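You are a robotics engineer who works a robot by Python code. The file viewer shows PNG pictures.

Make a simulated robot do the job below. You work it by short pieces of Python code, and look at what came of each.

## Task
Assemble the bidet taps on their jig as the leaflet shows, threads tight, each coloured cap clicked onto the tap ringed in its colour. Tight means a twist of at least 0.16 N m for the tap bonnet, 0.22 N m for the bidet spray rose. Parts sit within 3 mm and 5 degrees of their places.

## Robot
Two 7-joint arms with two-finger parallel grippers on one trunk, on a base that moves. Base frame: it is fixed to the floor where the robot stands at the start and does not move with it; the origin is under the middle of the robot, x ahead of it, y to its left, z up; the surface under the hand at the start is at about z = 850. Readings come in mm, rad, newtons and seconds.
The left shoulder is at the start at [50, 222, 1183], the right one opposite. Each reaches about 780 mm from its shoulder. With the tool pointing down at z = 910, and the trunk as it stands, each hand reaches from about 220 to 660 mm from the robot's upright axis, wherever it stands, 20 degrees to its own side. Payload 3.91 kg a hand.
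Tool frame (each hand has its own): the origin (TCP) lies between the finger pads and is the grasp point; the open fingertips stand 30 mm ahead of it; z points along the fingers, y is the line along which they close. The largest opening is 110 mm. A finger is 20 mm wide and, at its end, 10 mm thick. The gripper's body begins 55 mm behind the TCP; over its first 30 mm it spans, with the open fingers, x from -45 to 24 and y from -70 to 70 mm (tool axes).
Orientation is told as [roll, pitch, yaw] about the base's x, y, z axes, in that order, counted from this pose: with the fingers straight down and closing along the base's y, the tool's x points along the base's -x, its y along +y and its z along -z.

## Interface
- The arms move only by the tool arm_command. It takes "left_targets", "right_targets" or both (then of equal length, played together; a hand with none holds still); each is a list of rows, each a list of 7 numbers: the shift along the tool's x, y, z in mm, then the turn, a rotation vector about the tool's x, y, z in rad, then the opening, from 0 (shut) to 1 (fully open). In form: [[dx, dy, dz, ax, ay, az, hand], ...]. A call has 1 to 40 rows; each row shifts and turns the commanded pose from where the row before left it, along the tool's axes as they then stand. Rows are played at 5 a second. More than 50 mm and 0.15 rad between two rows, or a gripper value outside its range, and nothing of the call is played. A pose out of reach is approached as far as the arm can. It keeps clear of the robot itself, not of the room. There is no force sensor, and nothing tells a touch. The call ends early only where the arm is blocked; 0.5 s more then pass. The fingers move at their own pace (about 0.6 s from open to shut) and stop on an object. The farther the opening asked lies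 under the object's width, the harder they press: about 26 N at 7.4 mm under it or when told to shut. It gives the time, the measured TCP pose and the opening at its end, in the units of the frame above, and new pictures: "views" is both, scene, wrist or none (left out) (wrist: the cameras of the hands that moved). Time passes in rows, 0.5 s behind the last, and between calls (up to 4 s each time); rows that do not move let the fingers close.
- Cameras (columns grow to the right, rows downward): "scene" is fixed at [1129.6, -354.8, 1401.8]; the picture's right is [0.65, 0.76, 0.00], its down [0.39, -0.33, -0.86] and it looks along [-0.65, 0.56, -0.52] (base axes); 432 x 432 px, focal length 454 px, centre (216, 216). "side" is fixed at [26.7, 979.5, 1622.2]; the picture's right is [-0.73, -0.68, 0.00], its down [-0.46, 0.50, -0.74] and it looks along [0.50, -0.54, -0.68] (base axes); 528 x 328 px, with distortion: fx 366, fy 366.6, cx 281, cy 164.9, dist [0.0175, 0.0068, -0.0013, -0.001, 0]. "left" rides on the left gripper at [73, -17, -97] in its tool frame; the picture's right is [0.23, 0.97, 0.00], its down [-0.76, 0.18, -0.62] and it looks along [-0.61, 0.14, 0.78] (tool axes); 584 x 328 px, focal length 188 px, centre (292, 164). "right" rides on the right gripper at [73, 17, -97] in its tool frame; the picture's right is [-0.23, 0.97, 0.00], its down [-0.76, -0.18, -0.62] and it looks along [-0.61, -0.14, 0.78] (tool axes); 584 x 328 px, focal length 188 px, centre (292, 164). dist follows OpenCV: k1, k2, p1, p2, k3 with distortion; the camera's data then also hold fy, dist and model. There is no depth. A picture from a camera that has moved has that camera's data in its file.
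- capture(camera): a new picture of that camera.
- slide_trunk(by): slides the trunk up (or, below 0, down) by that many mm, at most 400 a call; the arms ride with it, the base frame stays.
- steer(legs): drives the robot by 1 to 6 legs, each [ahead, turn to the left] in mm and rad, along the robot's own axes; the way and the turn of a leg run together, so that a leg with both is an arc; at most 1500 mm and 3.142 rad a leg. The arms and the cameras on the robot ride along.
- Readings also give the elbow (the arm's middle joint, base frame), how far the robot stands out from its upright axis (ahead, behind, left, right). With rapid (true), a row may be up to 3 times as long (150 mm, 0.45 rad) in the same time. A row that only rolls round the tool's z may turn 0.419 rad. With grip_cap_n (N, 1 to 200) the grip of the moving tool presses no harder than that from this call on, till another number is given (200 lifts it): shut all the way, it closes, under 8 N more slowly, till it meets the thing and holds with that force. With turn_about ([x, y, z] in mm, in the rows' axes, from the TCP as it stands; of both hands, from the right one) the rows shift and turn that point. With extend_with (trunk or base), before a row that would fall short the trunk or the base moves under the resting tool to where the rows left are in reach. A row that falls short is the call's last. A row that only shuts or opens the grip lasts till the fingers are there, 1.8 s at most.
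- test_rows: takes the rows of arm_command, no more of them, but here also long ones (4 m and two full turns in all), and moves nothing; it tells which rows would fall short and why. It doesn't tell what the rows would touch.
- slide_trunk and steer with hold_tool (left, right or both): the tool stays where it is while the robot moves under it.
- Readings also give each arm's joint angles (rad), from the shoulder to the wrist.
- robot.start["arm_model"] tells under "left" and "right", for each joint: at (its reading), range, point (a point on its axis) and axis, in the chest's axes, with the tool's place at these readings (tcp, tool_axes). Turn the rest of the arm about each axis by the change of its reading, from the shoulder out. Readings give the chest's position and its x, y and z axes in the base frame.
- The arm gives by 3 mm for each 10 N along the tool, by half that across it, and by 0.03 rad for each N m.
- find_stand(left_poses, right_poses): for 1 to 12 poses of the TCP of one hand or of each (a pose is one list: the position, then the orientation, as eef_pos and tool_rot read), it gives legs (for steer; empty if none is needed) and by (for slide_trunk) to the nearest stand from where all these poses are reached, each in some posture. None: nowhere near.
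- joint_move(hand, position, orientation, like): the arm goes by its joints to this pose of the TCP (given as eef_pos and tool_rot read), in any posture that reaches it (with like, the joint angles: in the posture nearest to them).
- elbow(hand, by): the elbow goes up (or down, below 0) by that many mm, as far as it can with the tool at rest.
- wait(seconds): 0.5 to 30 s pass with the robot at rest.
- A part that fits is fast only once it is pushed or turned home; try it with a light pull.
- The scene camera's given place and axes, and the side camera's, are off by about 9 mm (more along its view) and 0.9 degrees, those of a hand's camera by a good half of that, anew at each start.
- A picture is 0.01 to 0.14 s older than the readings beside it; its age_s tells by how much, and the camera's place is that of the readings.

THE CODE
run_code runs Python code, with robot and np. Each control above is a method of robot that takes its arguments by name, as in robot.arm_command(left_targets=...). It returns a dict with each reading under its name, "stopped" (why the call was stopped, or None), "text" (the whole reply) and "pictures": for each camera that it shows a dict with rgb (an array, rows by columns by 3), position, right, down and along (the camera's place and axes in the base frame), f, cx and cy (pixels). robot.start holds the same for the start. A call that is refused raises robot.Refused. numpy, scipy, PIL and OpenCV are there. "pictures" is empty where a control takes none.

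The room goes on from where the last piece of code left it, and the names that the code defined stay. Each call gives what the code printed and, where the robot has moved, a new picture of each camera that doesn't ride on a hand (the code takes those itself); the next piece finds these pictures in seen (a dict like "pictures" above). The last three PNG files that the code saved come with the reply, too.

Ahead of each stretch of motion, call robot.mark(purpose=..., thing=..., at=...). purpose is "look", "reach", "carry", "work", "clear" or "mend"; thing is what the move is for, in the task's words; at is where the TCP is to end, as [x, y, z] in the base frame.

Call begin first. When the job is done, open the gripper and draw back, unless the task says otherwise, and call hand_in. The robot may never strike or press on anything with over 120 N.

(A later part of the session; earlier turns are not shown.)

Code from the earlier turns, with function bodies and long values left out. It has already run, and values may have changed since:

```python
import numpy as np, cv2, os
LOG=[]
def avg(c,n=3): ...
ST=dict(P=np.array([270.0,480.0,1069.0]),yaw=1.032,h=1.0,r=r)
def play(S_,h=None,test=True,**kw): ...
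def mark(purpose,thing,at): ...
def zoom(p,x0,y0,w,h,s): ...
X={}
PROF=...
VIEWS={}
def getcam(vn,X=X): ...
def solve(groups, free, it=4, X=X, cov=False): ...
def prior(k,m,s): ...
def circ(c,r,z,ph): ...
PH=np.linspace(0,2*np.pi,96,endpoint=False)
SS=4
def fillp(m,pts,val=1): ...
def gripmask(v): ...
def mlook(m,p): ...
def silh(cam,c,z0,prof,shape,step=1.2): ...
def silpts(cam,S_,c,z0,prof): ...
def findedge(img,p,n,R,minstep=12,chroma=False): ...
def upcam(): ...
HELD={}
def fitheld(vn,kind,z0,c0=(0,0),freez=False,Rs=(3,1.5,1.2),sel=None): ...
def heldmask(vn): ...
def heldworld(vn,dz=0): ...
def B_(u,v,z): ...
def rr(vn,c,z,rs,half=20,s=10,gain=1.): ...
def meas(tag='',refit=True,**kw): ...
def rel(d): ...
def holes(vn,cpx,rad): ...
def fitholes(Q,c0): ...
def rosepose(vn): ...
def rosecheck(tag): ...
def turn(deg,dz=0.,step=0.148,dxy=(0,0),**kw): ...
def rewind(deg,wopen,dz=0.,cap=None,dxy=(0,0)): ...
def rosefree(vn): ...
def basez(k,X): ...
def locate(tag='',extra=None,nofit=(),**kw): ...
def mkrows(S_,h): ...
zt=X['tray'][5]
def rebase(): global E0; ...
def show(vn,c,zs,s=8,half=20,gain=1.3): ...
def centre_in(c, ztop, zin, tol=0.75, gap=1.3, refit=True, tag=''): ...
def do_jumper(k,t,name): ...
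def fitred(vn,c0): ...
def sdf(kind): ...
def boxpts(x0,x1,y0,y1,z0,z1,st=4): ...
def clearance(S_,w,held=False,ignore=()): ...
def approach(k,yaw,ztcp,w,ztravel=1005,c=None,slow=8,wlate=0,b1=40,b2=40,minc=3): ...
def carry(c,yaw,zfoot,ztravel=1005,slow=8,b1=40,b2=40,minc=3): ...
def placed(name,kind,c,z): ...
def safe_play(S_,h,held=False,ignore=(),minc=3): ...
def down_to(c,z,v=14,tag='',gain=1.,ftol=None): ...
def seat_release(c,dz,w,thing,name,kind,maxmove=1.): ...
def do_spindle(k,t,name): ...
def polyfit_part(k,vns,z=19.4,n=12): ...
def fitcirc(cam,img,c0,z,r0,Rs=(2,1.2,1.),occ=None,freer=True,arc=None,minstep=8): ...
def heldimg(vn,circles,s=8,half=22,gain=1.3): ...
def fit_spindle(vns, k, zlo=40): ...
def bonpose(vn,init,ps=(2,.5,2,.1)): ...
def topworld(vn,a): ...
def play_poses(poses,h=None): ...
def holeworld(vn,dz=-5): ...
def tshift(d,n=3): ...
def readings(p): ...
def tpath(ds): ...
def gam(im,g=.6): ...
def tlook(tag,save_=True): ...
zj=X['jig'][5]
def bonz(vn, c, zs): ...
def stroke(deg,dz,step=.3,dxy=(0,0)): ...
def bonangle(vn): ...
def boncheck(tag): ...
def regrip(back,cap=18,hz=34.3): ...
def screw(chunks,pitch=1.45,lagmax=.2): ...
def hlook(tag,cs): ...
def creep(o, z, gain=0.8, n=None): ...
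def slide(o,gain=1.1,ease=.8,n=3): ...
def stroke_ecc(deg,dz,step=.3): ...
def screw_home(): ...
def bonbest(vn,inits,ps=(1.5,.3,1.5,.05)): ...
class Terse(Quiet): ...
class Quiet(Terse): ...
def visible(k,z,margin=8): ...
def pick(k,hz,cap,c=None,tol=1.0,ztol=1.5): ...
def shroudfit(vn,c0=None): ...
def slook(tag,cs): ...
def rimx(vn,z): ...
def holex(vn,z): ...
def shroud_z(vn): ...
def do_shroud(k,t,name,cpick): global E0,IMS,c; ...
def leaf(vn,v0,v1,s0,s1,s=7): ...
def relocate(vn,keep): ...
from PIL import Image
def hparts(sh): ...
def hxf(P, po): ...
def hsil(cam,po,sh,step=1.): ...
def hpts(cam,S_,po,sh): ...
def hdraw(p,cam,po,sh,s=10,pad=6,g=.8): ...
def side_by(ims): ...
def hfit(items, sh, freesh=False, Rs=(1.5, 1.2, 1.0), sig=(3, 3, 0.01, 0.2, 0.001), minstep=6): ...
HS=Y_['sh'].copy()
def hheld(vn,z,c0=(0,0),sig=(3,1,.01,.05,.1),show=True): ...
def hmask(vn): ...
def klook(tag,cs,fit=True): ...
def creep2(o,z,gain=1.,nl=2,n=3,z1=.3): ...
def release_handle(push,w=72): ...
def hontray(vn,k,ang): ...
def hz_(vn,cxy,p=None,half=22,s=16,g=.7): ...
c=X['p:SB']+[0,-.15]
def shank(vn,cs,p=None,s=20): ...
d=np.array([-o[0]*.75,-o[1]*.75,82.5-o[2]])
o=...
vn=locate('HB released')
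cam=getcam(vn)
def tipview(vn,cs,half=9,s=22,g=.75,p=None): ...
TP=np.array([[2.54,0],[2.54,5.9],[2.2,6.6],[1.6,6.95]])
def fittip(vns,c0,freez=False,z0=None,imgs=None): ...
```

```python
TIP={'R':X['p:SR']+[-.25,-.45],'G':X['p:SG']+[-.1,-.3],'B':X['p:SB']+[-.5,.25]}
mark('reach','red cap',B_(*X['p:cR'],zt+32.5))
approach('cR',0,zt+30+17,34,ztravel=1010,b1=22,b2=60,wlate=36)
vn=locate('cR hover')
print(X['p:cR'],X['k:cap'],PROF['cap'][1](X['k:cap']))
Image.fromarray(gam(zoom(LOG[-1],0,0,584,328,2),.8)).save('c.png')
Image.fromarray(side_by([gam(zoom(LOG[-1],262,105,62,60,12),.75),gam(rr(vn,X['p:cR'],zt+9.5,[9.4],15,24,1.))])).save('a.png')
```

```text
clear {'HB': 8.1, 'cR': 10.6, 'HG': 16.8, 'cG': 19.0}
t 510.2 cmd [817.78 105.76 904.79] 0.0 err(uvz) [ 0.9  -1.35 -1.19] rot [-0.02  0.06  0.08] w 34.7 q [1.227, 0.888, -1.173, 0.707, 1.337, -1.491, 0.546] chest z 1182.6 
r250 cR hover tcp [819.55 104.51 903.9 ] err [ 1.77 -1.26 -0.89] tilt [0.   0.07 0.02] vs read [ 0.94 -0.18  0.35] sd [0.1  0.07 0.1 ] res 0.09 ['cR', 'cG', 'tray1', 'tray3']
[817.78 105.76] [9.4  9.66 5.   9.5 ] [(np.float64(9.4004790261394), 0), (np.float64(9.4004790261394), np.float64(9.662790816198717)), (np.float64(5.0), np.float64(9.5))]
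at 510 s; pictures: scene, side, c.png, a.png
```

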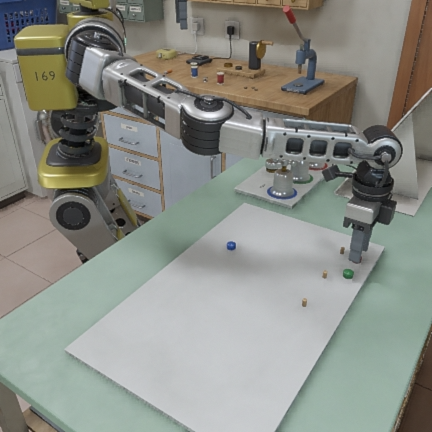

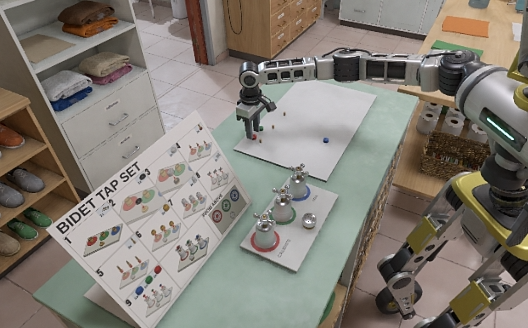

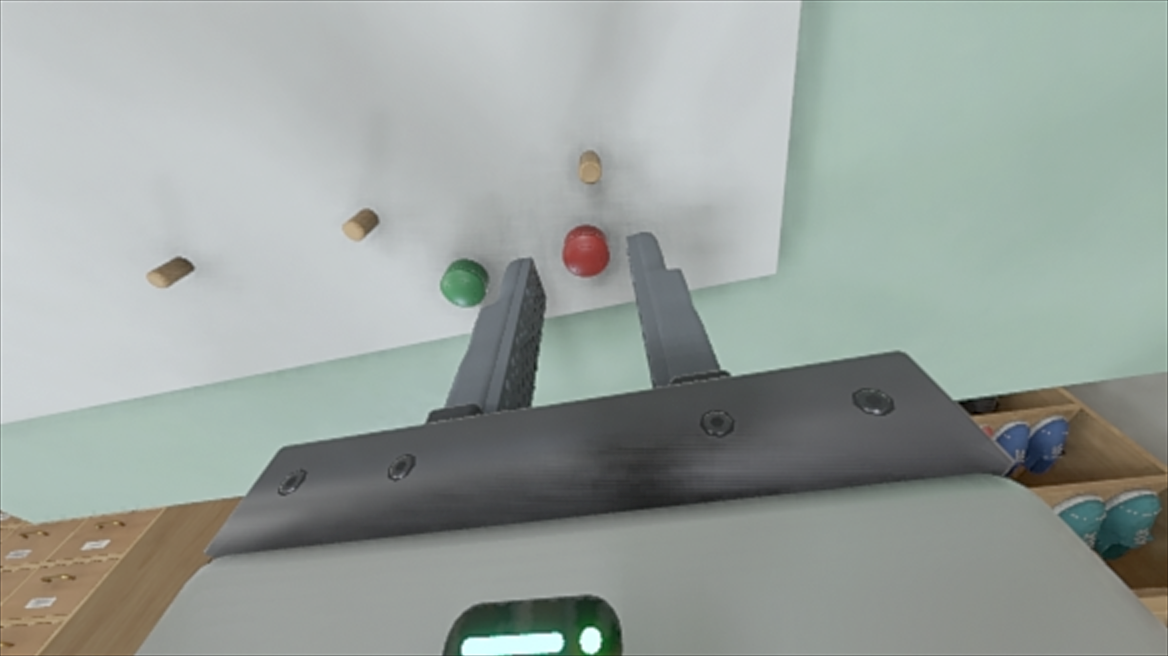

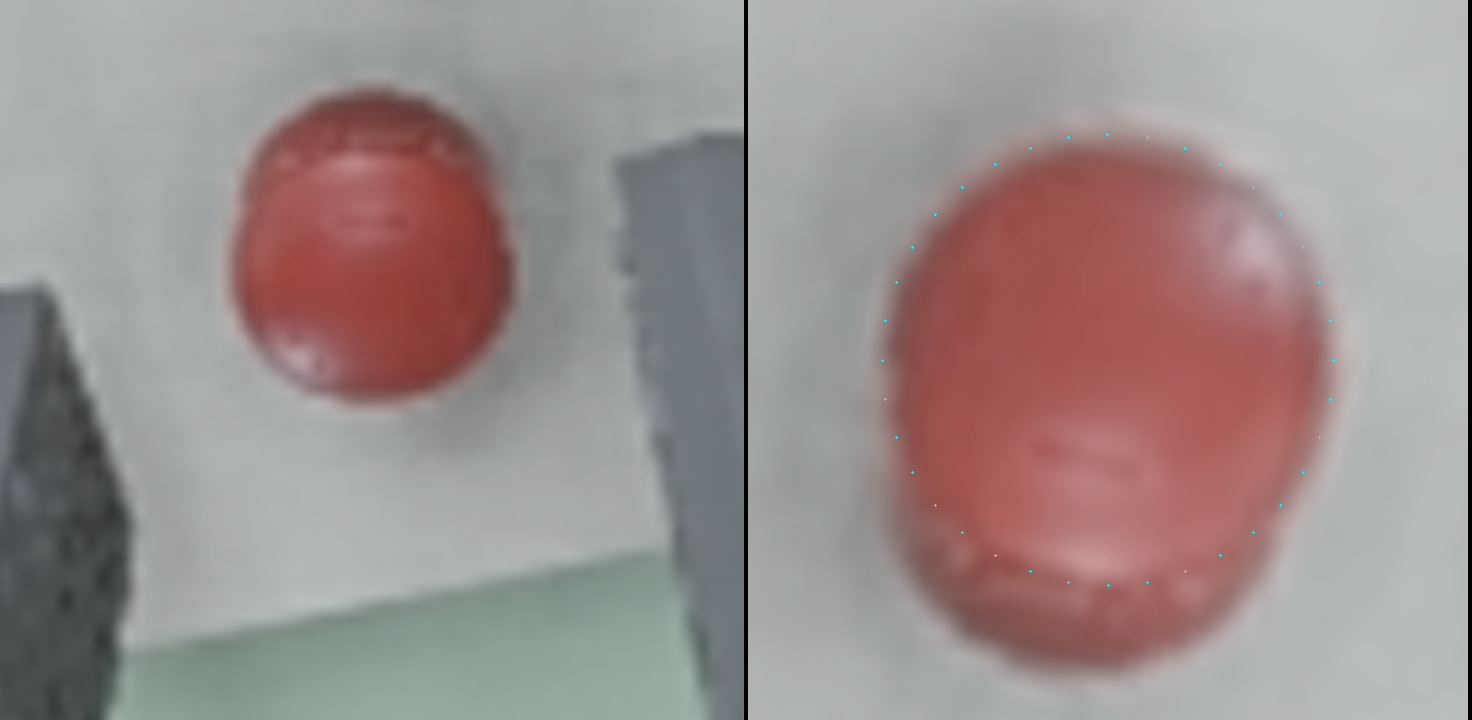

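```python
def capprof(k):
    r,b,h1,h2,h3,h4=k
    return np.array([(r-b,0),(r,b),(r,h1),(r*.9,h2),(r*.6,h3),(r*.2,h4)])
sel=[]
for k in['cR','cG','cB']:
    vs=visible(k,zt+5,12);vs=[a for a in vs if a[1]<330]
    # spread over viewing directions
    keep=[]
    for a in vs:
        if all(np.hypot(a[2][0]-b[2][0],a[2][1]-b[2][1])>.12 for b in keep): keep.append(a)
    print(k,keep[:12]);sel+=[(k,a[0]) for a in keep[:12]]
Y_={'k':np.array([9.4,.4,7.5,8.8,9.8,10.3])};Y_.update({k:X['p:'+k].copy() for k in['cR','cG','cB']})
for k,vn_ in sel: Y_['o:'+k+vn_]=np.zeros(2)
for R in(2,1.5,1.2,1.):
    G=[prior('k',[9.4,.4,7.5,8.8,9.8,10.3],[1,.3,1.5,1.5,1.5,1.5])];fs=[]
    for k,vn_ in sel:
        cam=getcam(vn_);v=VIEWS[vn_];ko='o:'+k+vn_;s=silh(cam,Y_[k]+Y_[ko],zt,capprof(Y_['k']),(328,584),.8)
        if s is None: continue
        S_=s[0];p=S_[:,5:7];n=S_[:,7:9];ok=(mlook(gripmask(v)|v.get('extra',0),p)==0);S_,p,n=S_[ok],p[ok],n[ok]
        d,ok=findedge(v['img'],p,n,R);S_=S_[ok];e=(p+n*d[:,None])[ok];n=n[ok]
        f=(lambda cam,S_,e,n,k,ko:lambda Y_:(((silpts(cam,S_,Y_[k]+Y_[ko],zt,capprof(Y_['k']))-e)*n).sum(1)+X['bias'][0])/.25)(cam,S_,e,n,k,ko)
        G+=[(['k',k,ko],f,1.5,.3),prior(ko,[0,0],[.2,.2])];fs.append(f)
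    s=solve(G,list(Y_),3,X=Y_,cov=True)
print(Y_['k'],s['k'],X['bias'],{k:Y_[k]-X['p:'+k] for k in['cR','cG','cB']},np.median(np.abs(np.concatenate([f(Y_) for f in fs])))*.25)
CAPK=Y_['k'].copy();CAPP={k:Y_[k].copy() for k in['cR','cG','cB']}
def capdraw(vn_,cxy,z,cam=None,half=18,s=12):
    cam=cam or getcam(vn_);S_=silh(cam,cxy,z,capprof(CAPK),(328,584),1.5)[0];q=S_[:,5:7];x0,y0=np.round(q.mean(0)-half);im=gam(zoom(VIEWS[vn_]['p'],x0,y0,2*half,2*half,s),.8).copy()
    for a in q: cv2.circle(im,(int(round((a[0]-x0)*s-.5)),int(round((a[1]-y0)*s-.5))),1,(255,255,0),-1)
    return im
pick_=[sel[i] for i in np.linspace(0,len(sel)-1,8).astype(int)]
ims=[capdraw(vn_,Y_[k]+Y_['o:'+k+vn_],zt) for k,vn_ in pick_]
Image.fromarray(np.vstack([side_by(ims[:4]),side_by(ims[4:])])).save('a.png')
```

```text
cR [('r12', 132, [0.29, 0.19]), ('r250', 156, [0.5, -0.11]), ('r44', 185, [0.44, 0.72]), ('r66', 205, [0.67, 0.58]), ('r74', 260, [0.65, 1.15]), ('r132', 294, [0.79, 1.92]), ('r30', 317, [1.0, 1.75]), ('r29', 321, [0.92, 1.62])]
cG [('r55', 195, [0.68, -0.34]), ('r74', 227, [0.67, 0.8]), ('r132', 252, [0.82, 1.5])]
cB [('r2', 297, [0.2, -0.32]), ('r178', 318, [0.61, -1.82])]
[ 9.4   0.09  9.59 10.59 12.21 10.3 ] [0.02 0.09 0.09 0.08 0.09 1.5 ] [-0.21] {'cR': array([-0.04, -0.02]), 'cG': array([-0.04,  0.16]), 'cB': array([-0.04,  0.15])} 0.08873821806482175
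at 510 s; pictures: a.png
```

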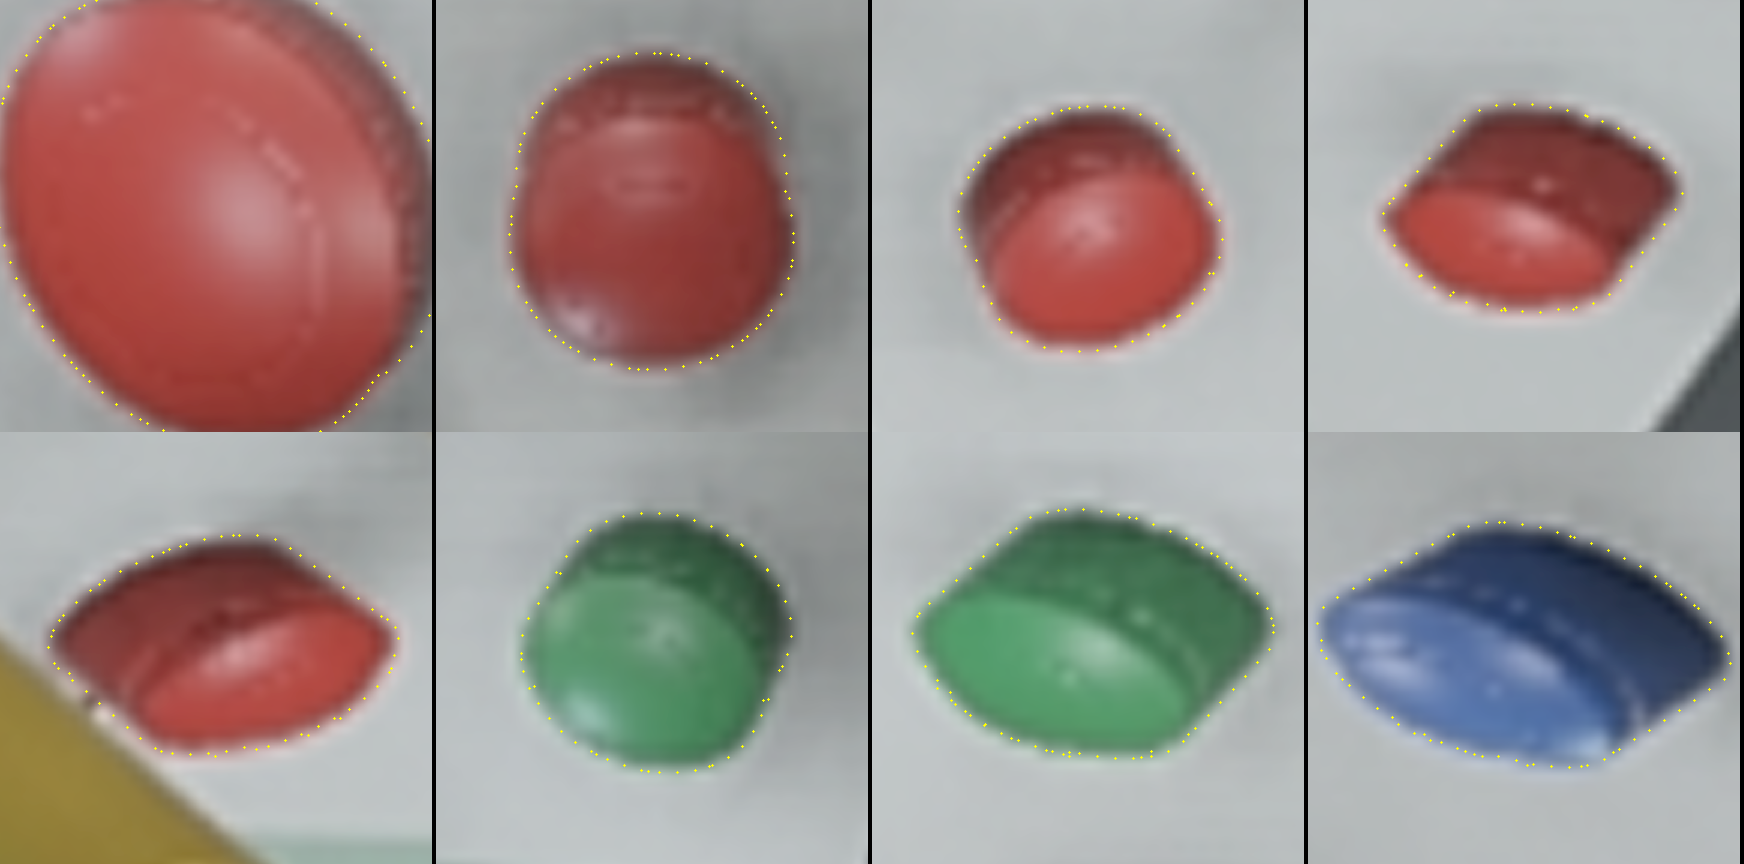

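```python
vn=pick('cR',2.2,24,tol=1.2,ztol=.9)
fitheld(vn,'cap',HELD['z'],Rs=(2,1.5,1.2));print(HELD)
Image.fromarray(capdraw(vn,HELD['c'],HELD['z'],upcam(),30,14)).save('a.png')
```

```text
OFF [ 1.77 -1.26 13.91]
t 511.2 cmd [816.71 106.52 890.88] 0.0 err(uvz) [1.78 0.23 1.32] rot [-0.02  0.06  0.08] w 34.7 q [1.206, 0.873, -1.169, 0.688, 1.335, -1.466, 0.541] chest z 1182.6 
r251 cR down tcp [818.52 106.17 891.73] err [ 1.8  -0.35  0.85] tilt [0.01 0.03 0.01] vs read [ 0.14 -0.16 -0.87] sd [0.09 0.06 0.09] res 0.1 ['cR', 'cG', 'tray1', 'tray3']
OFF [0.74 0.41 1.74]
t 511.8 cmd [816.12 106.19 889.49] 0.0 err(uvz) [0.81 0.16 0.51] rot [0.   0.   0.08] w 34.7 q [1.199, 0.88, -1.169, 0.705, 1.337, -1.464, 0.55] chest z 1182.6 
t 512.8 cmd [816.12 106.19 889.49] 0.0 err(uvz) [0.81 0.16 0.51] rot [0.06 0.02 0.08] w 17.8 q [1.199, 0.88, -1.168, 0.705, 1.337, -1.464, 0.55] chest z 1182.6 
r252 cR gripped tcp [817.05 106.01 890.62] err [ 0.93 -0.18  1.13] tilt [0.07 0.03 0.07] vs read [ 0.92 -0.26  0.14] sd [0.1  0.07 0.09] res 0.07 ['cG', 'tray1', 'tray3']
held cap [ 1.07 -0.13] [-32.83] sd {'c': array([0.06, 0.13])} n 55 res 0.1
{'kind': 'cap', 'c': array([ 1.07, -0.13]), 'z': np.float64(-32.832477652159696)}
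at 513 s; pictures: scene, side, a.png
```

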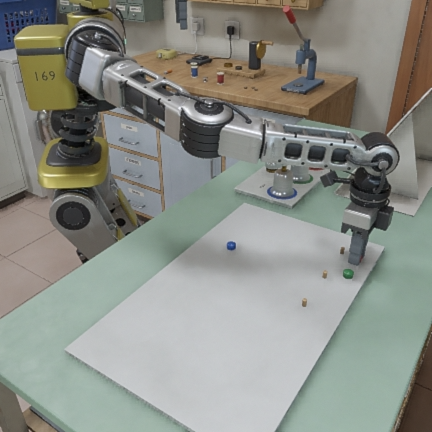

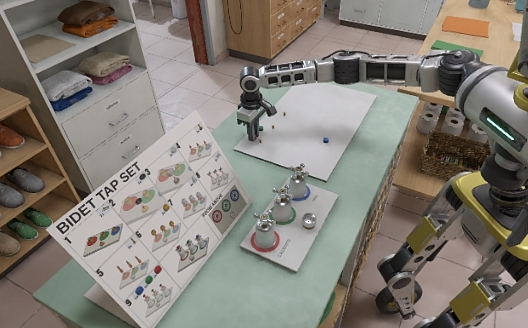

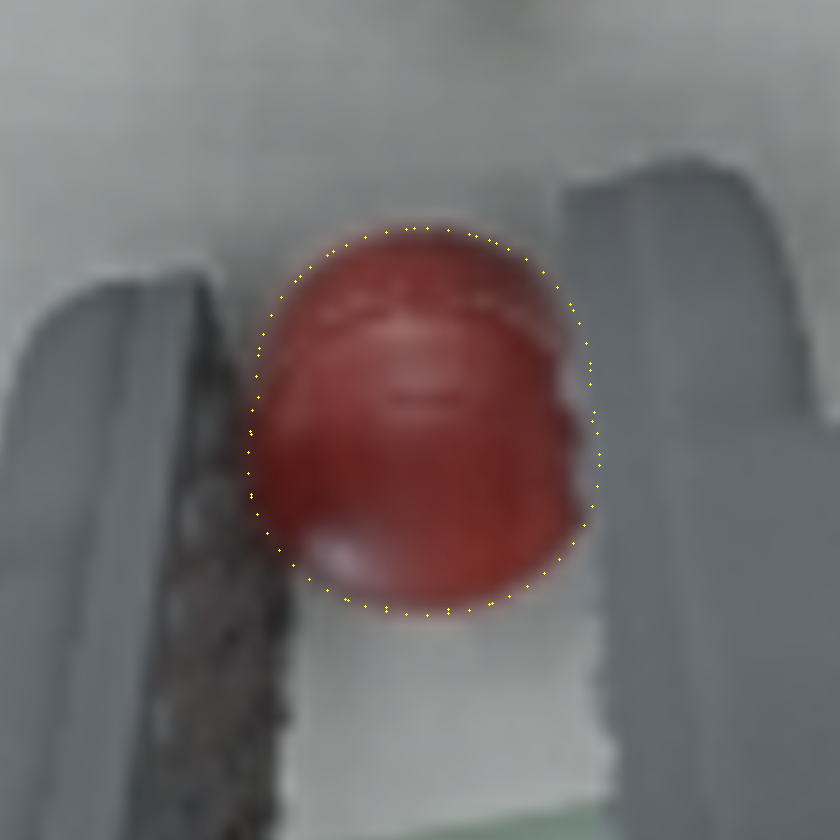

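```python
HELD['z']=-32.6;HELD['c']=np.array([.92,-.05])
c=TIP['R'].copy();IMS=[]
mark('carry','red cap',B_(*c,zj+88.45+32.6))
carry(c,-.1,zj+95.4+10,ztravel=1020,b1=90,b2=14)
def clook(tag,cs,refit=True):
    vn=locate(tag,extra=heldmask);h=dict(HELD);h['c']=HELD['c'].copy()
    if refit:
        fitheld(vn,'cap',HELD['z'],HELD['c'],Rs=(1.5,1.2));HELD.update(h)
    o=heldworld(vn)-np.r_[cs,zj];print('OFF',o)
    cam=getcam(vn);x0,y0,s=268,105,9;im=gam(zoom(LOG[-1],x0,y0,50,60,s),.75).copy()
    ph=np.linspace(0,2*np.pi,30,endpoint=False)
    for pts,col in[(silh(upcam(),HELD['c'],HELD['z'],capprof(CAPK),(328,584),2)[0][:,5:7],(255,255,0)),(cam.proj(circ(cs,10.9,zj+87.3,ph)),(0,255,255))]:
        for a in pts: cv2.circle(im,(int(round((a[0]-x0)*s-.5)),int(round((a[1]-y0)*s-.5))),1,col,-1)
    IMS.append(im);Image.fromarray(np.hstack(IMS[-4:])).save('a.png');return o
o=clook('cR over red',c)
Image.fromarray(gam(zoom(LOG[-1],0,0,584,328,2),.8)).save('c.png')
```

```text
clear {'SR': 11.5, 'HR': 16.5}
t 516.7 cmd [ 575.49  457.95 1001.85] -0.1 err(uvz) [-0.29 -0.74 -1.25] rot [0.   0.   0.18] w 17.8 q [1.428, 0.159, -1.187, 0.848, 1.223, -1.74, 1.393] chest z 1184.5 
r253 cR over red tcp [ 575.55  457.03 1002.56] err [ 0.05 -0.92  0.71] tilt [0.05 0.06 0.22] vs read [ 0.26 -0.13  0.57] sd [0.14 0.08 0.17] res 0.13 ['cB', 'tray1', 'tray2', 'jig0', 'jig1', 'jig2', 'jig3', 'ringB', 'ringG', 'ringR']
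held cap [0.47 0.06] [-32.6] sd {'c': array([0.07, 0.14])} n 54 res 0.23
OFF [  0.02  -0.88 106.11]
at 517 s; pictures: scene, side, a.png, c.png
```

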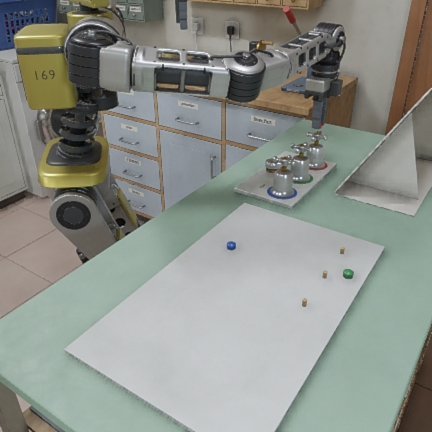

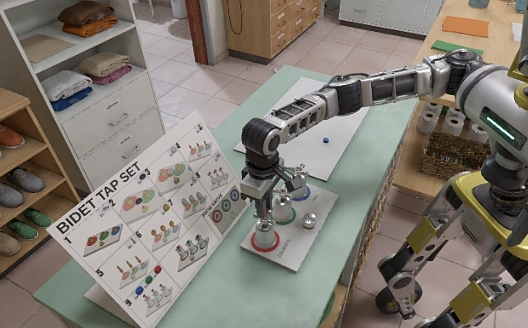

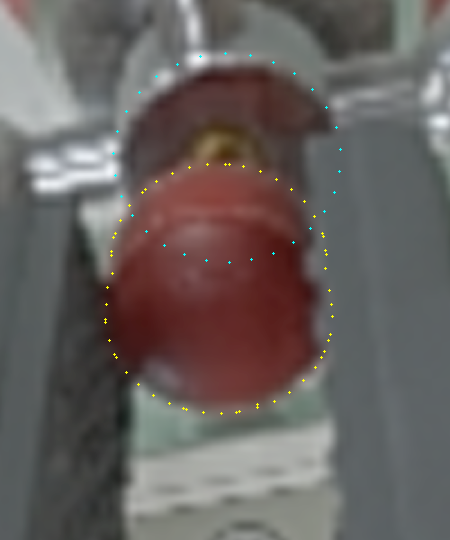

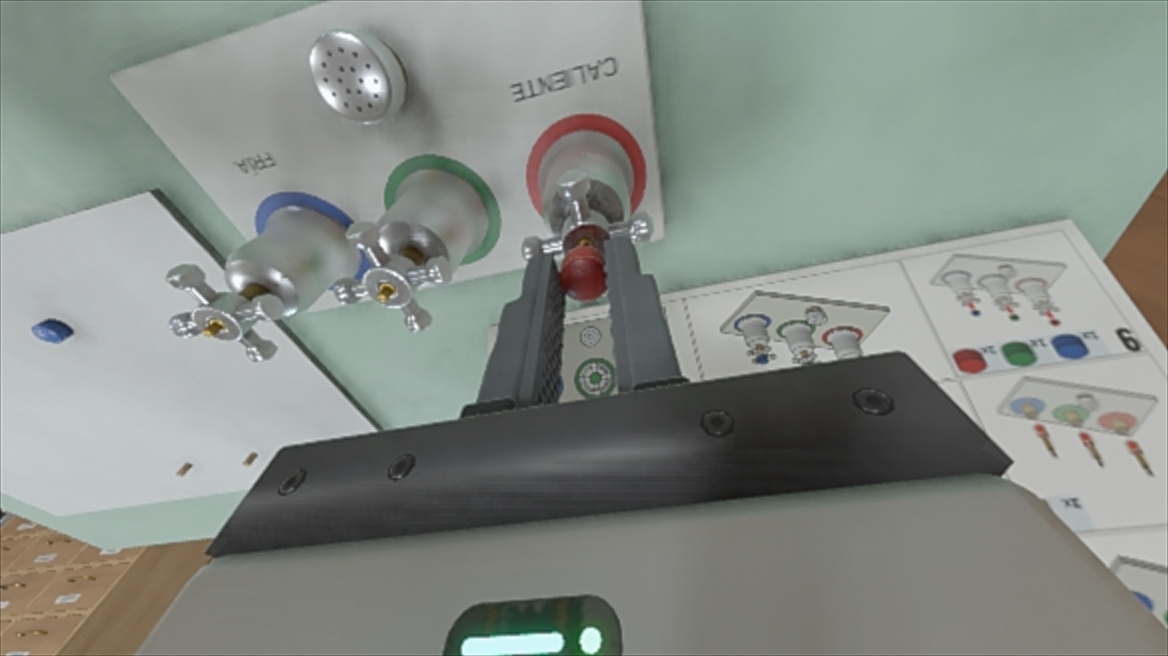

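```python
p=avg('right',10)
def prof_col(img,x0=289,x1=295,y0=116,y1=158): 
    a=img[y0:y1,x0:x1].mean(1);return a
a=prof_col(VIEWS['r252']['img']);b=prof_col(p['rgbf'])
for i in range(len(a)): print(116+i,np.round(a[i]).astype(int),np.round(b[i]).astype(int))
fittip(['r253'],X['p:SG']);fittip(['r253'],X['p:SB']);fittip(['r253','r249'],X['p:SB'],True)
Image.fromarray(side_by([capdraw('r252',HELD['c'],HELD['z'],upcam(),22,16),capdraw('r253',HELD['c'],HELD['z'],upcam(),22,16)])).save('a.png')
```

```text
116 [111 114 114] [59 36 35]
117 [108 112 111] [60 38 36]
118 [108 112 111] [56 37 30]
119 [104 108 107] [52 34 18]
120 [101 105 105] [76 58 34]
121 [103 105 105] [81 61 36]
122 [108 104 103] [76 51 31]
123 [84 64 64] [102  63  52]
124 [72 34 33] [105  53  47]
125 [84 34 32] [109  48  43]
126 [90 34 32] [112  47  42]
127 [95 37 35] [111  46  41]
128 [99 41 39] [118  58  54]
129 [105  50  48] [98 45 43]
130 [124  69  68] [107  60  58]
131 [115  61  61] [99 54 53]
132 [111  57  57] [91 46 45]
133 [113  60  60] [88 42 42]
134 [112  60  60] [85 40 39]
135 [98 44 45] [82 38 37]
136 [106  51  51] [82 37 37]
137 [97 41 40] [78 32 32]
138 [91 33 32] [73 26 25]
139 [88 29 27] [71 23 22]
140 [86 27 25] [71 23 22]
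141 [86 28 26] [72 24 22]
142 [87 29 27] [72 25 24]
143 [88 31 29] [74 27 25]
144 [89 33 31] [75 29 28]
145 [93 37 36] [78 32 31]
146 [96 41 40] [81 36 36]
147 [98 44 43] [84 40 39]
148 [98 45 45] [83 42 41]
149 [90 45 45] [81 49 46]
150 [97 69 68] [94 78 73]
151 [123 114 114] [91 93 86]
152 [121 121 121] [73 85 76]
153 [120 124 123] [86 96 89]
154 [122 125 125] [124 130 124]
155 [124 127 127] [152 155 150]
156 [128 131 131] [152 155 150]
157 [129 133 132] [151 154 149]
tip [ 0.39 -0.62] z [88.45] b [-0.35] sd [0.18 0.26] views 1
tip [-0.05 -0.25] z [88.45] b [-0.38] sd [0.17 0.32] views 1
tip [-0.43  0.29] z [88.61] b [-0.37] sd [0.13 0.13] views 2
at 517 s; pictures: a.png
```

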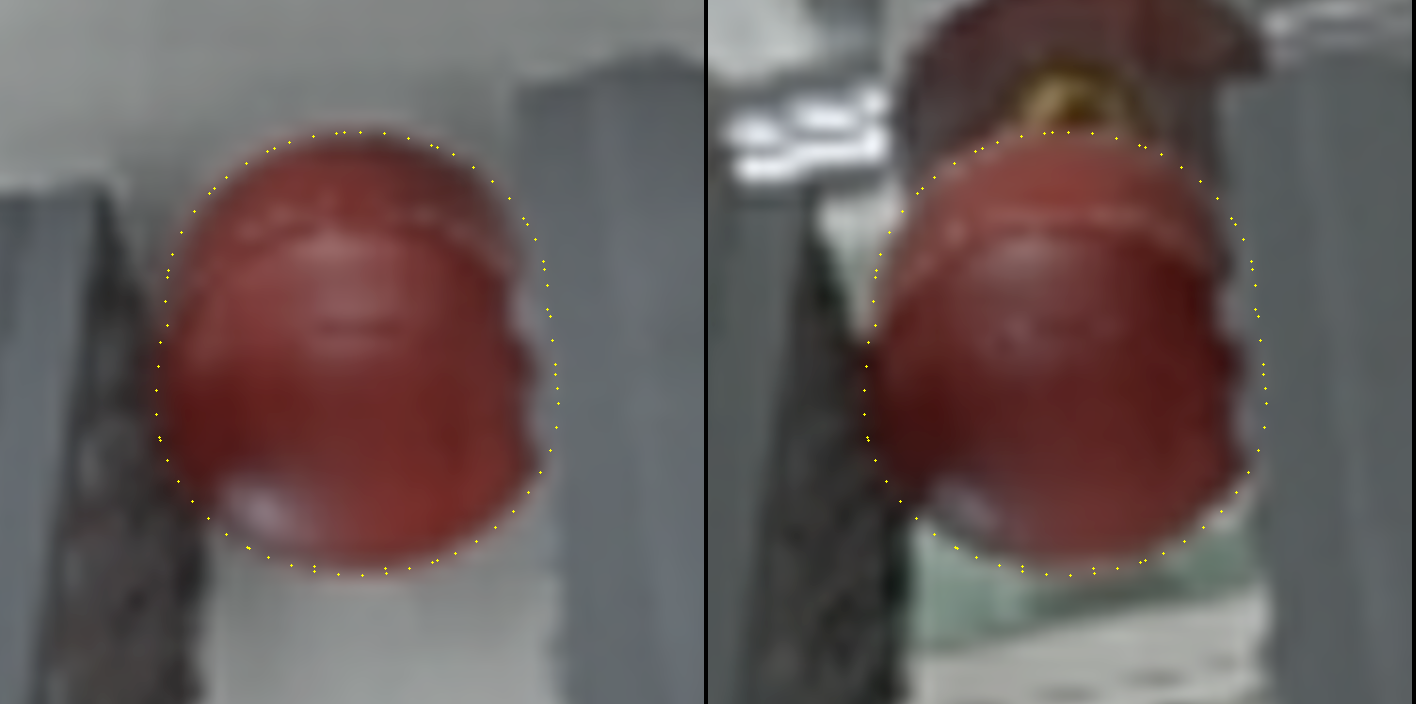

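```python
HELD['c']=np.array([.82,-.03]);o=heldworld(ST['vn'])-np.r_[c,zj]
creep(o,98.2,.7)
o=clook('cR above tip',c,False)
```

```text
t 518.0 cmd [575.55 458.55 993.94] -0.1 err(uvz) [1.13 1.36 0.96] rot [-0.02  0.06  0.07] w 17.8 q [1.442, 0.157, -1.239, 0.824, 1.265, -1.707, 1.386] chest z 1184.1 
r254 cR above tip tcp [577.63 458.57 995.37] err [2.08 0.01 1.43] tilt [0.06 0.09 0.18] vs read [ 0.17 -0.28 -0.2 ] sd [0.13 0.07 0.17] res 0.13 ['cB', 'tray1', 'tray2', 'jig0', 'jig1', 'jig2', 'jig3', 'ringB', 'ringG', 'ringR']
OFF [ 1.98  0.68 98.92]
at 518 s; pictures: scene, side, a.png
```

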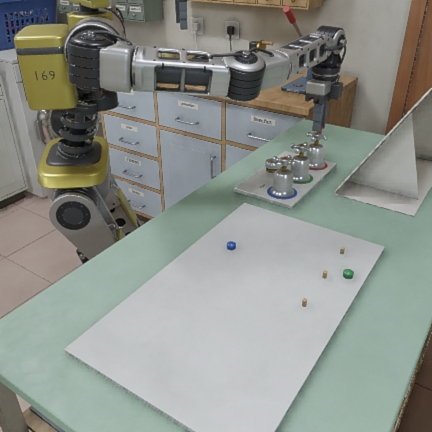

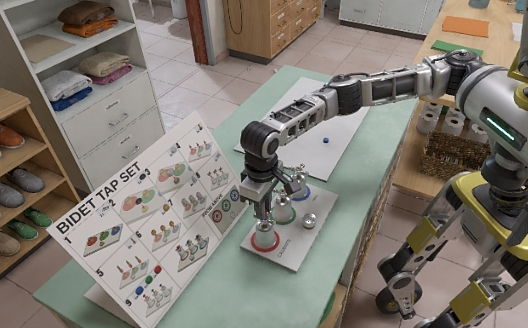

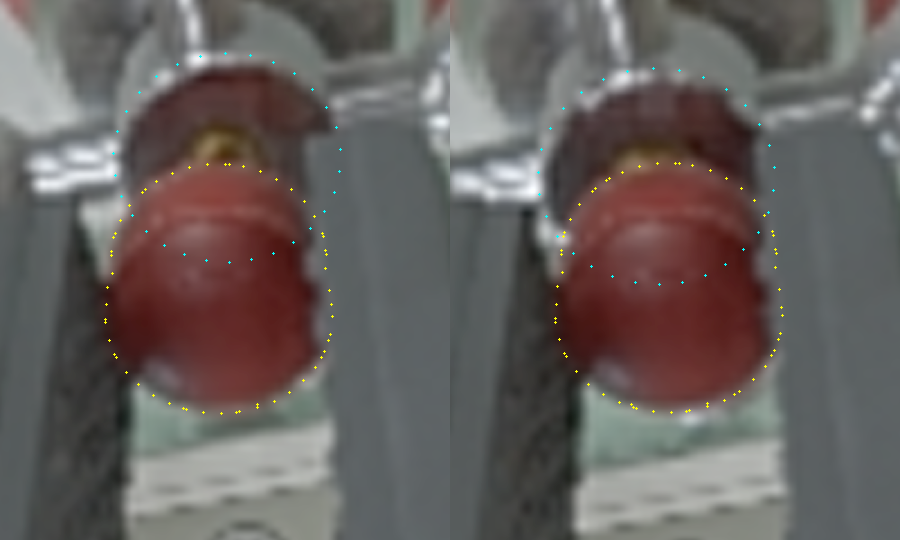

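```python
creep(o,97.3,.65)
o=clook('cR above tip 2',c,False)
```

```text
t 518.9 cmd [574.26 458.11 992.32] -0.1 err(uvz) [ 1.42 -0.31  0.98] rot [-0.02  0.06  0.18] w 17.8 q [1.436, 0.164, -1.239, 0.843, 1.264, -1.709, 1.396] chest z 1184.1 
r255 cR above tip 2 tcp [575.76 457.5  994.11] err [ 1.5  -0.62  1.79] tilt [0.06 0.09 0.23] vs read [ 0.06  0.05 -0.05] sd [0.13 0.08 0.17] res 0.14 ['cB', 'tray1', 'tray2', 'jig0', 'jig1', 'jig2', 'jig3', 'ringB', 'ringG', 'ringR']
OFF [ 0.12 -0.4  97.66]
at 519 s; pictures: scene, side, a.png
```

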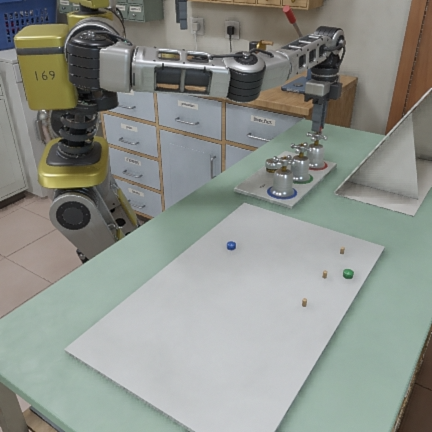

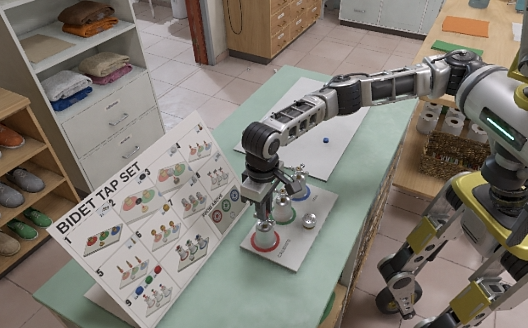

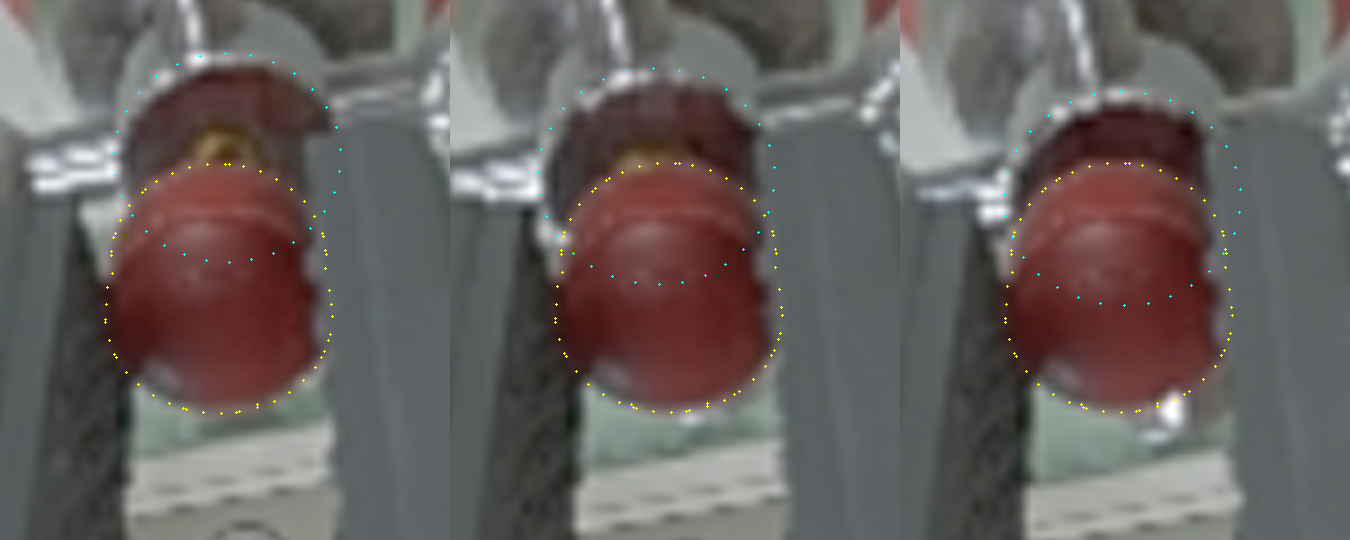

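```python
creep2(o,92.8,.6,nl=1,n=3,z1=.8)
o=clook('cR entering',c,False)
```

```text
t 520.0 cmd [574.19 458.35 987.46] -0.1 err(uvz) [2.43 0.23 1.34] rot [0.   0.   0.18] w 17.8 q [1.428, 0.161, -1.241, 0.834, 1.258, -1.698, 1.391] chest z 1184.1 
r256 cR entering tcp [576.47 458.17 988.75] err [ 2.28 -0.19  1.29] tilt [0.06 0.06 0.23] vs read [ 0.2   0.49 -0.28] sd [0.13 0.07 0.16] res 0.14 ['cB', 'tray1', 'tray2', 'jig0', 'jig1', 'jig2', 'jig3', 'ringB', 'ringG', 'ringR']
OFF [ 0.85  0.27 92.3 ]
at 520 s; pictures: scene, side, a.png
```

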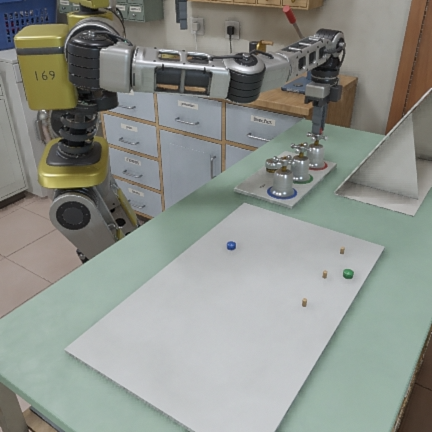

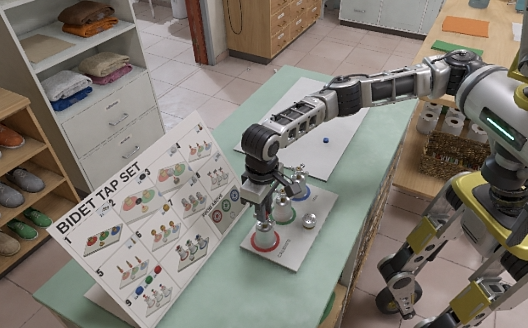

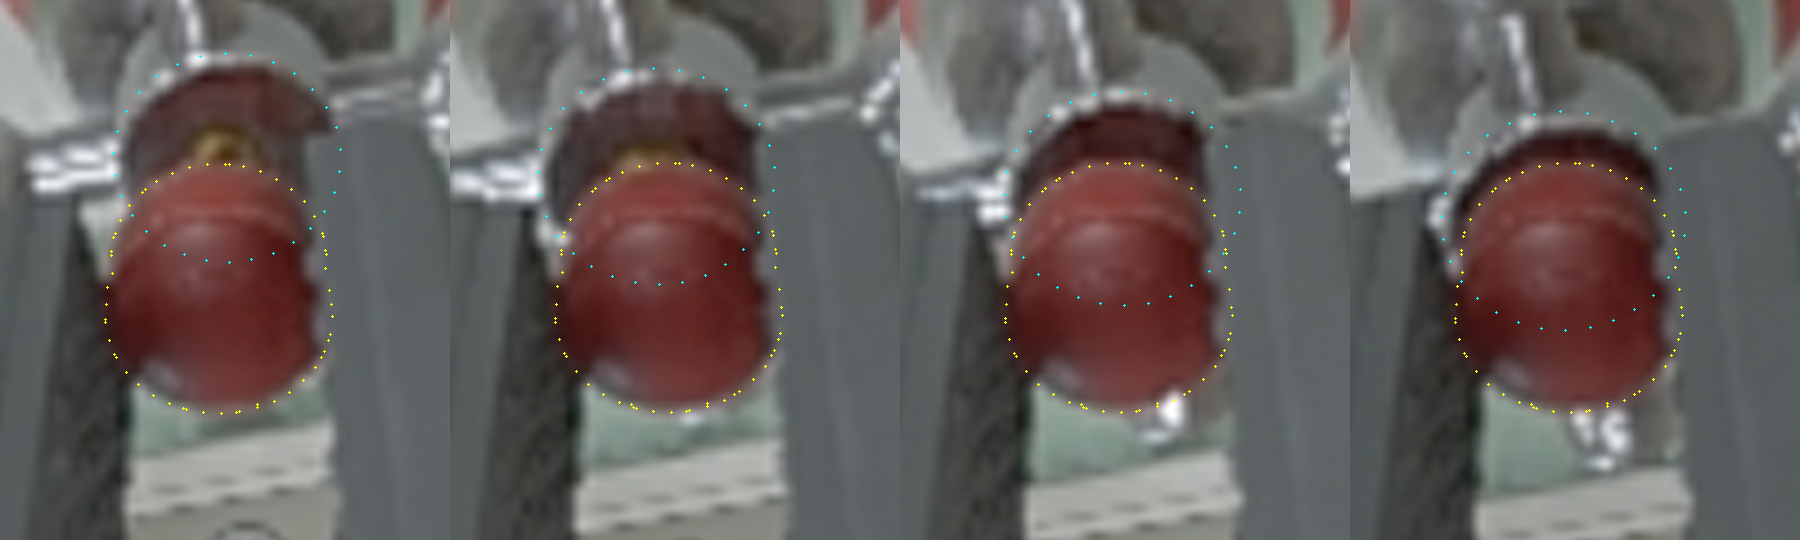

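```python
mark('work','red cap',B_(*c,zj+88.45+32.6))
creep(o,85.8,.5)
o=clook('cR press 1',c,False)
```

```text
t 521.1 cmd [573.77 458.22 980.96] -0.1 err(uvz) [ 1.14 -0.2   5.24] rot [0.24 0.01 0.24] w 17.8 q [1.419, 0.164, -1.241, 0.843, 1.253, -1.691, 1.395] chest z 1182.3 
r257 cR press 1 tcp [575.43 457.86 985.65] err [ 1.67 -0.36  4.7 ] tilt [ 0.22 -0.07  0.24] vs read [0.41 0.53 0.5 ] sd [0.12 0.07 0.16] res 0.13 ['cB', 'tray1', 'tray2', 'jig0', 'jig1', 'jig2', 'jig3', 'ringB', 'ringG', 'ringR']
OFF [-0.12  0.06 89.21]
at 521 s; pictures: scene, side, a.png
```

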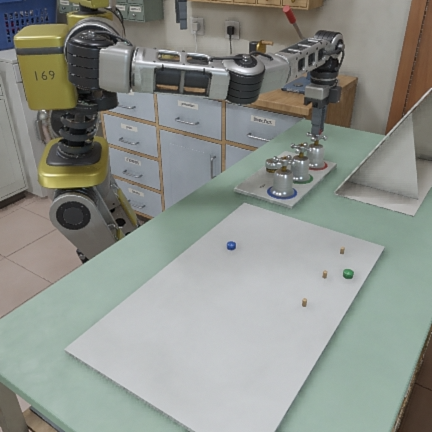

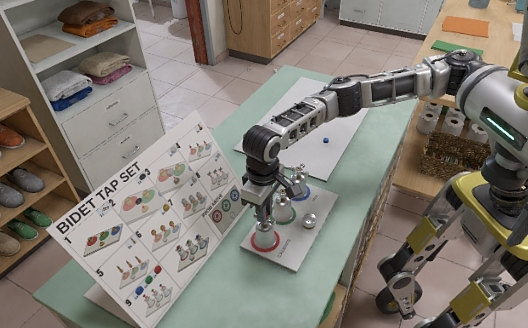

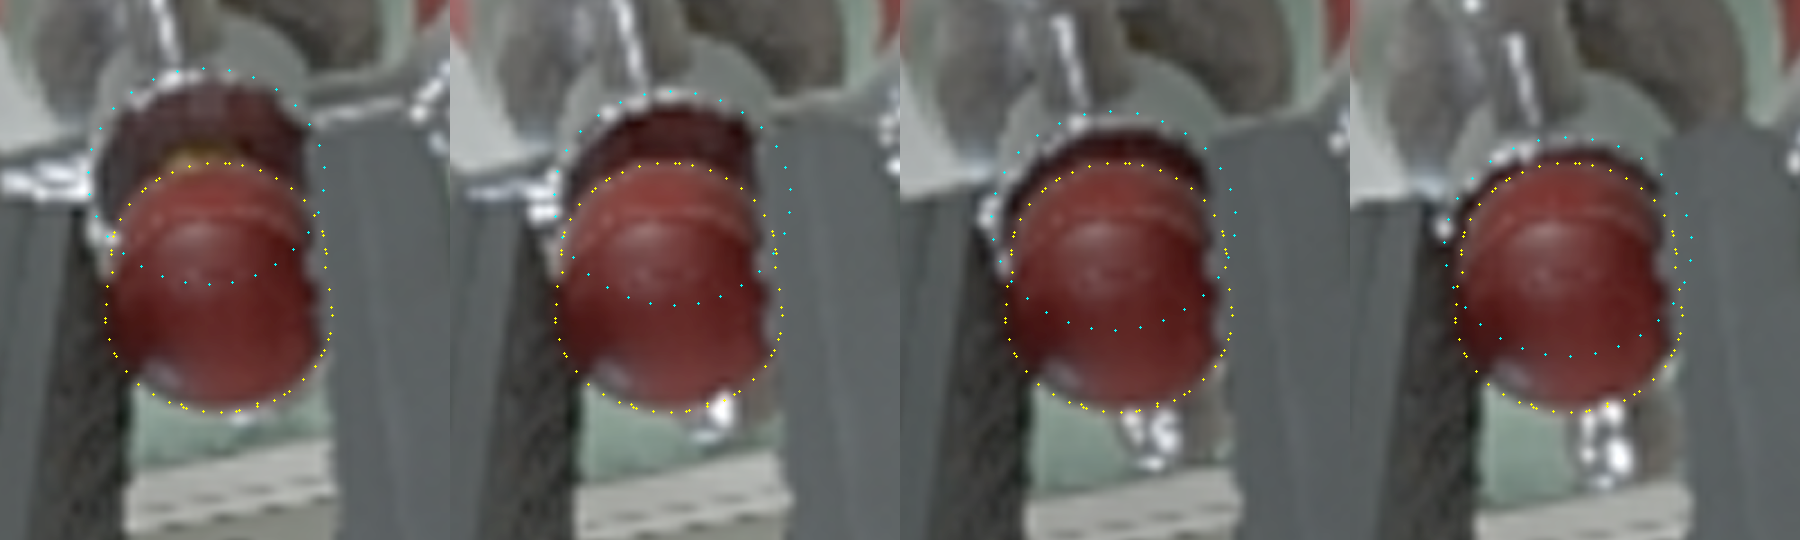

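```python
play([np.r_[rel([.3*f,0,-4*f]),ST['yaw']] for f in(.35,.7,1)])
o=clook('cR press 2',c,False)
```

```text
t 522.0 cmd [574.07 458.22 976.96] -0.1 err(uvz) [ 0.55 -0.12  9.24] rot [ 0.32 -0.09  0.24] w 17.8 q [1.419, 0.164, -1.239, 0.843, 1.251, -1.689, 1.395] chest z 1182.3 
r258 cR press 2 tcp [575.21 457.89 985.59] err [ 1.14 -0.32  8.63] tilt [ 0.35 -0.16  0.23] vs read [0.26 0.4  0.2 ] sd [0.12 0.07 0.16] res 0.14 ['cB', 'tray1', 'tray2', 'jig0', 'jig1', 'jig2', 'jig3', 'ringB', 'ringG', 'ringR']
OFF [-0.3   0.17 89.14]
at 522 s; pictures: scene, side, a.png
```

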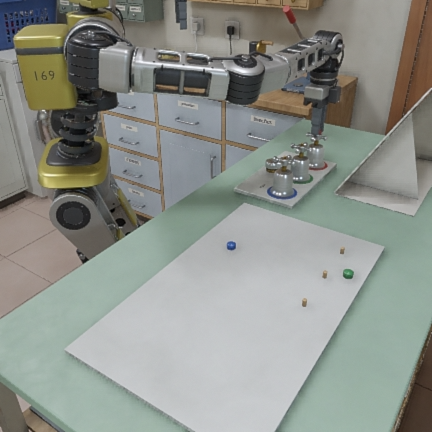

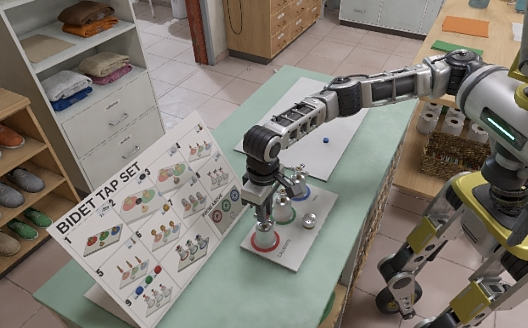

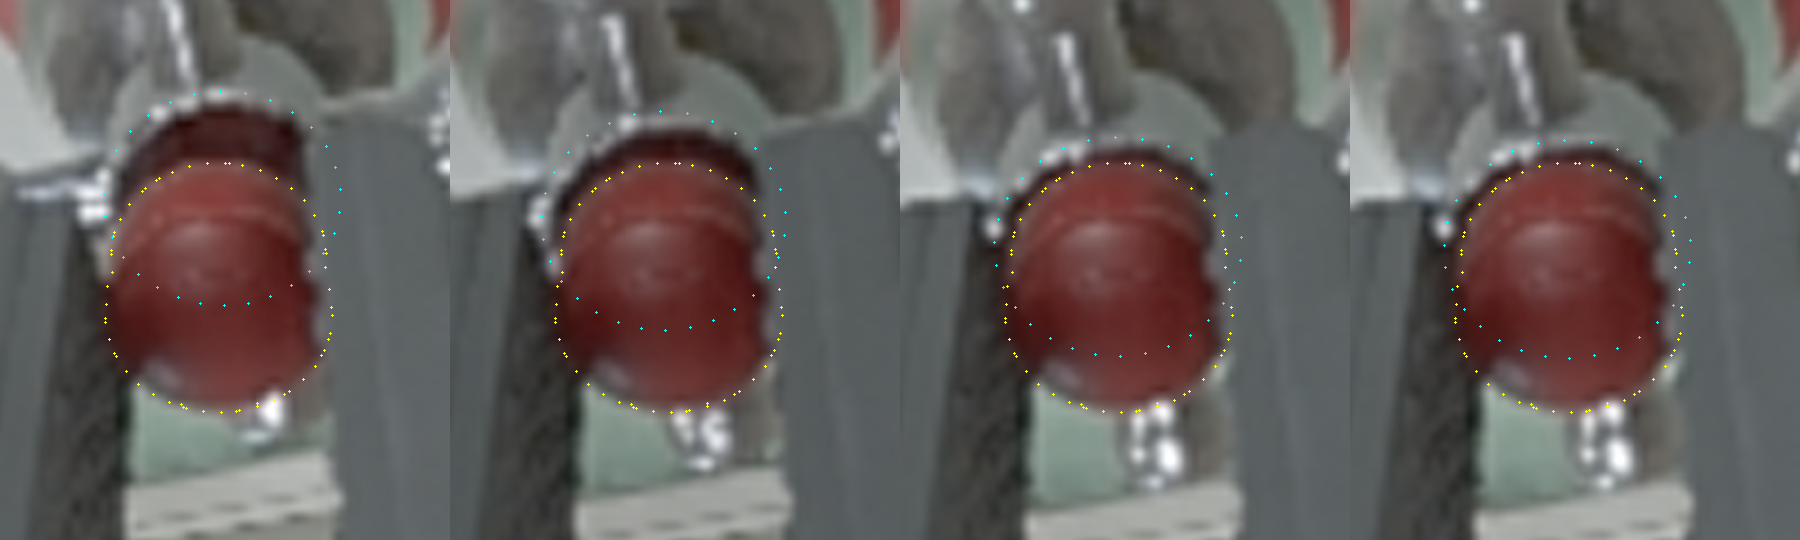

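```python
y=ST['yaw']
play([np.r_[rel([0,0,7.2*f]),y] for f in(.45,.85,1,1)],0,test=False,grip_cap_n=2)
o=clook('cR eased',c,False)
play([np.r_[rel([0,0,4.2*f]),y] for f in(.25,.5,.75,1)],0,test=False)
o=clook('cR pulled',c,False)
```

```text
t 522.8 cmd [574.07 458.22 984.16] -0.1 err(uvz) [2.26 0.03 0.34] rot [-0.01  0.24  0.13] w 18.9 q [1.417, 0.166, -1.236, 0.845, 1.253, -1.695, 1.395] chest z 1184.1 
r259 cR eased tcp [576.03 457.43 984.48] err [ 1.97 -0.79  0.32] tilt [0.13 0.21 0.23] vs read [ 0.7   0.08 -0.14] sd [0.12 0.07 0.16] res 0.13 ['cB', 'tray1', 'tray2', 'jig0', 'jig1', 'jig2', 'jig3', 'ringB', 'ringG', 'ringR']
OFF [ 0.32 -0.42 88.03]
t 523.8 cmd [574.07 458.22 988.36] -0.1 err(uvz) [ 0.4  -0.28 -0.56] rot [0.14 0.16 0.13] w 18.9 q [1.422, 0.166, -1.232, 0.848, 1.255, -1.7, 1.396] chest z 1184.2 
r260 cR pulled tcp [575.48 457.74 988.17] err [ 1.42 -0.47 -0.19] tilt [0.19 0.16 0.25] vs read [0.78 0.18 0.37] sd [0.13 0.07 0.16] res 0.15 ['cB', 'tray1', 'tray2', 'jig0', 'jig1', 'jig2', 'jig3', 'ringB', 'ringG', 'ringR']
OFF [-0.2  -0.08 91.72]
at 524 s; pictures: scene, side, a.png
```

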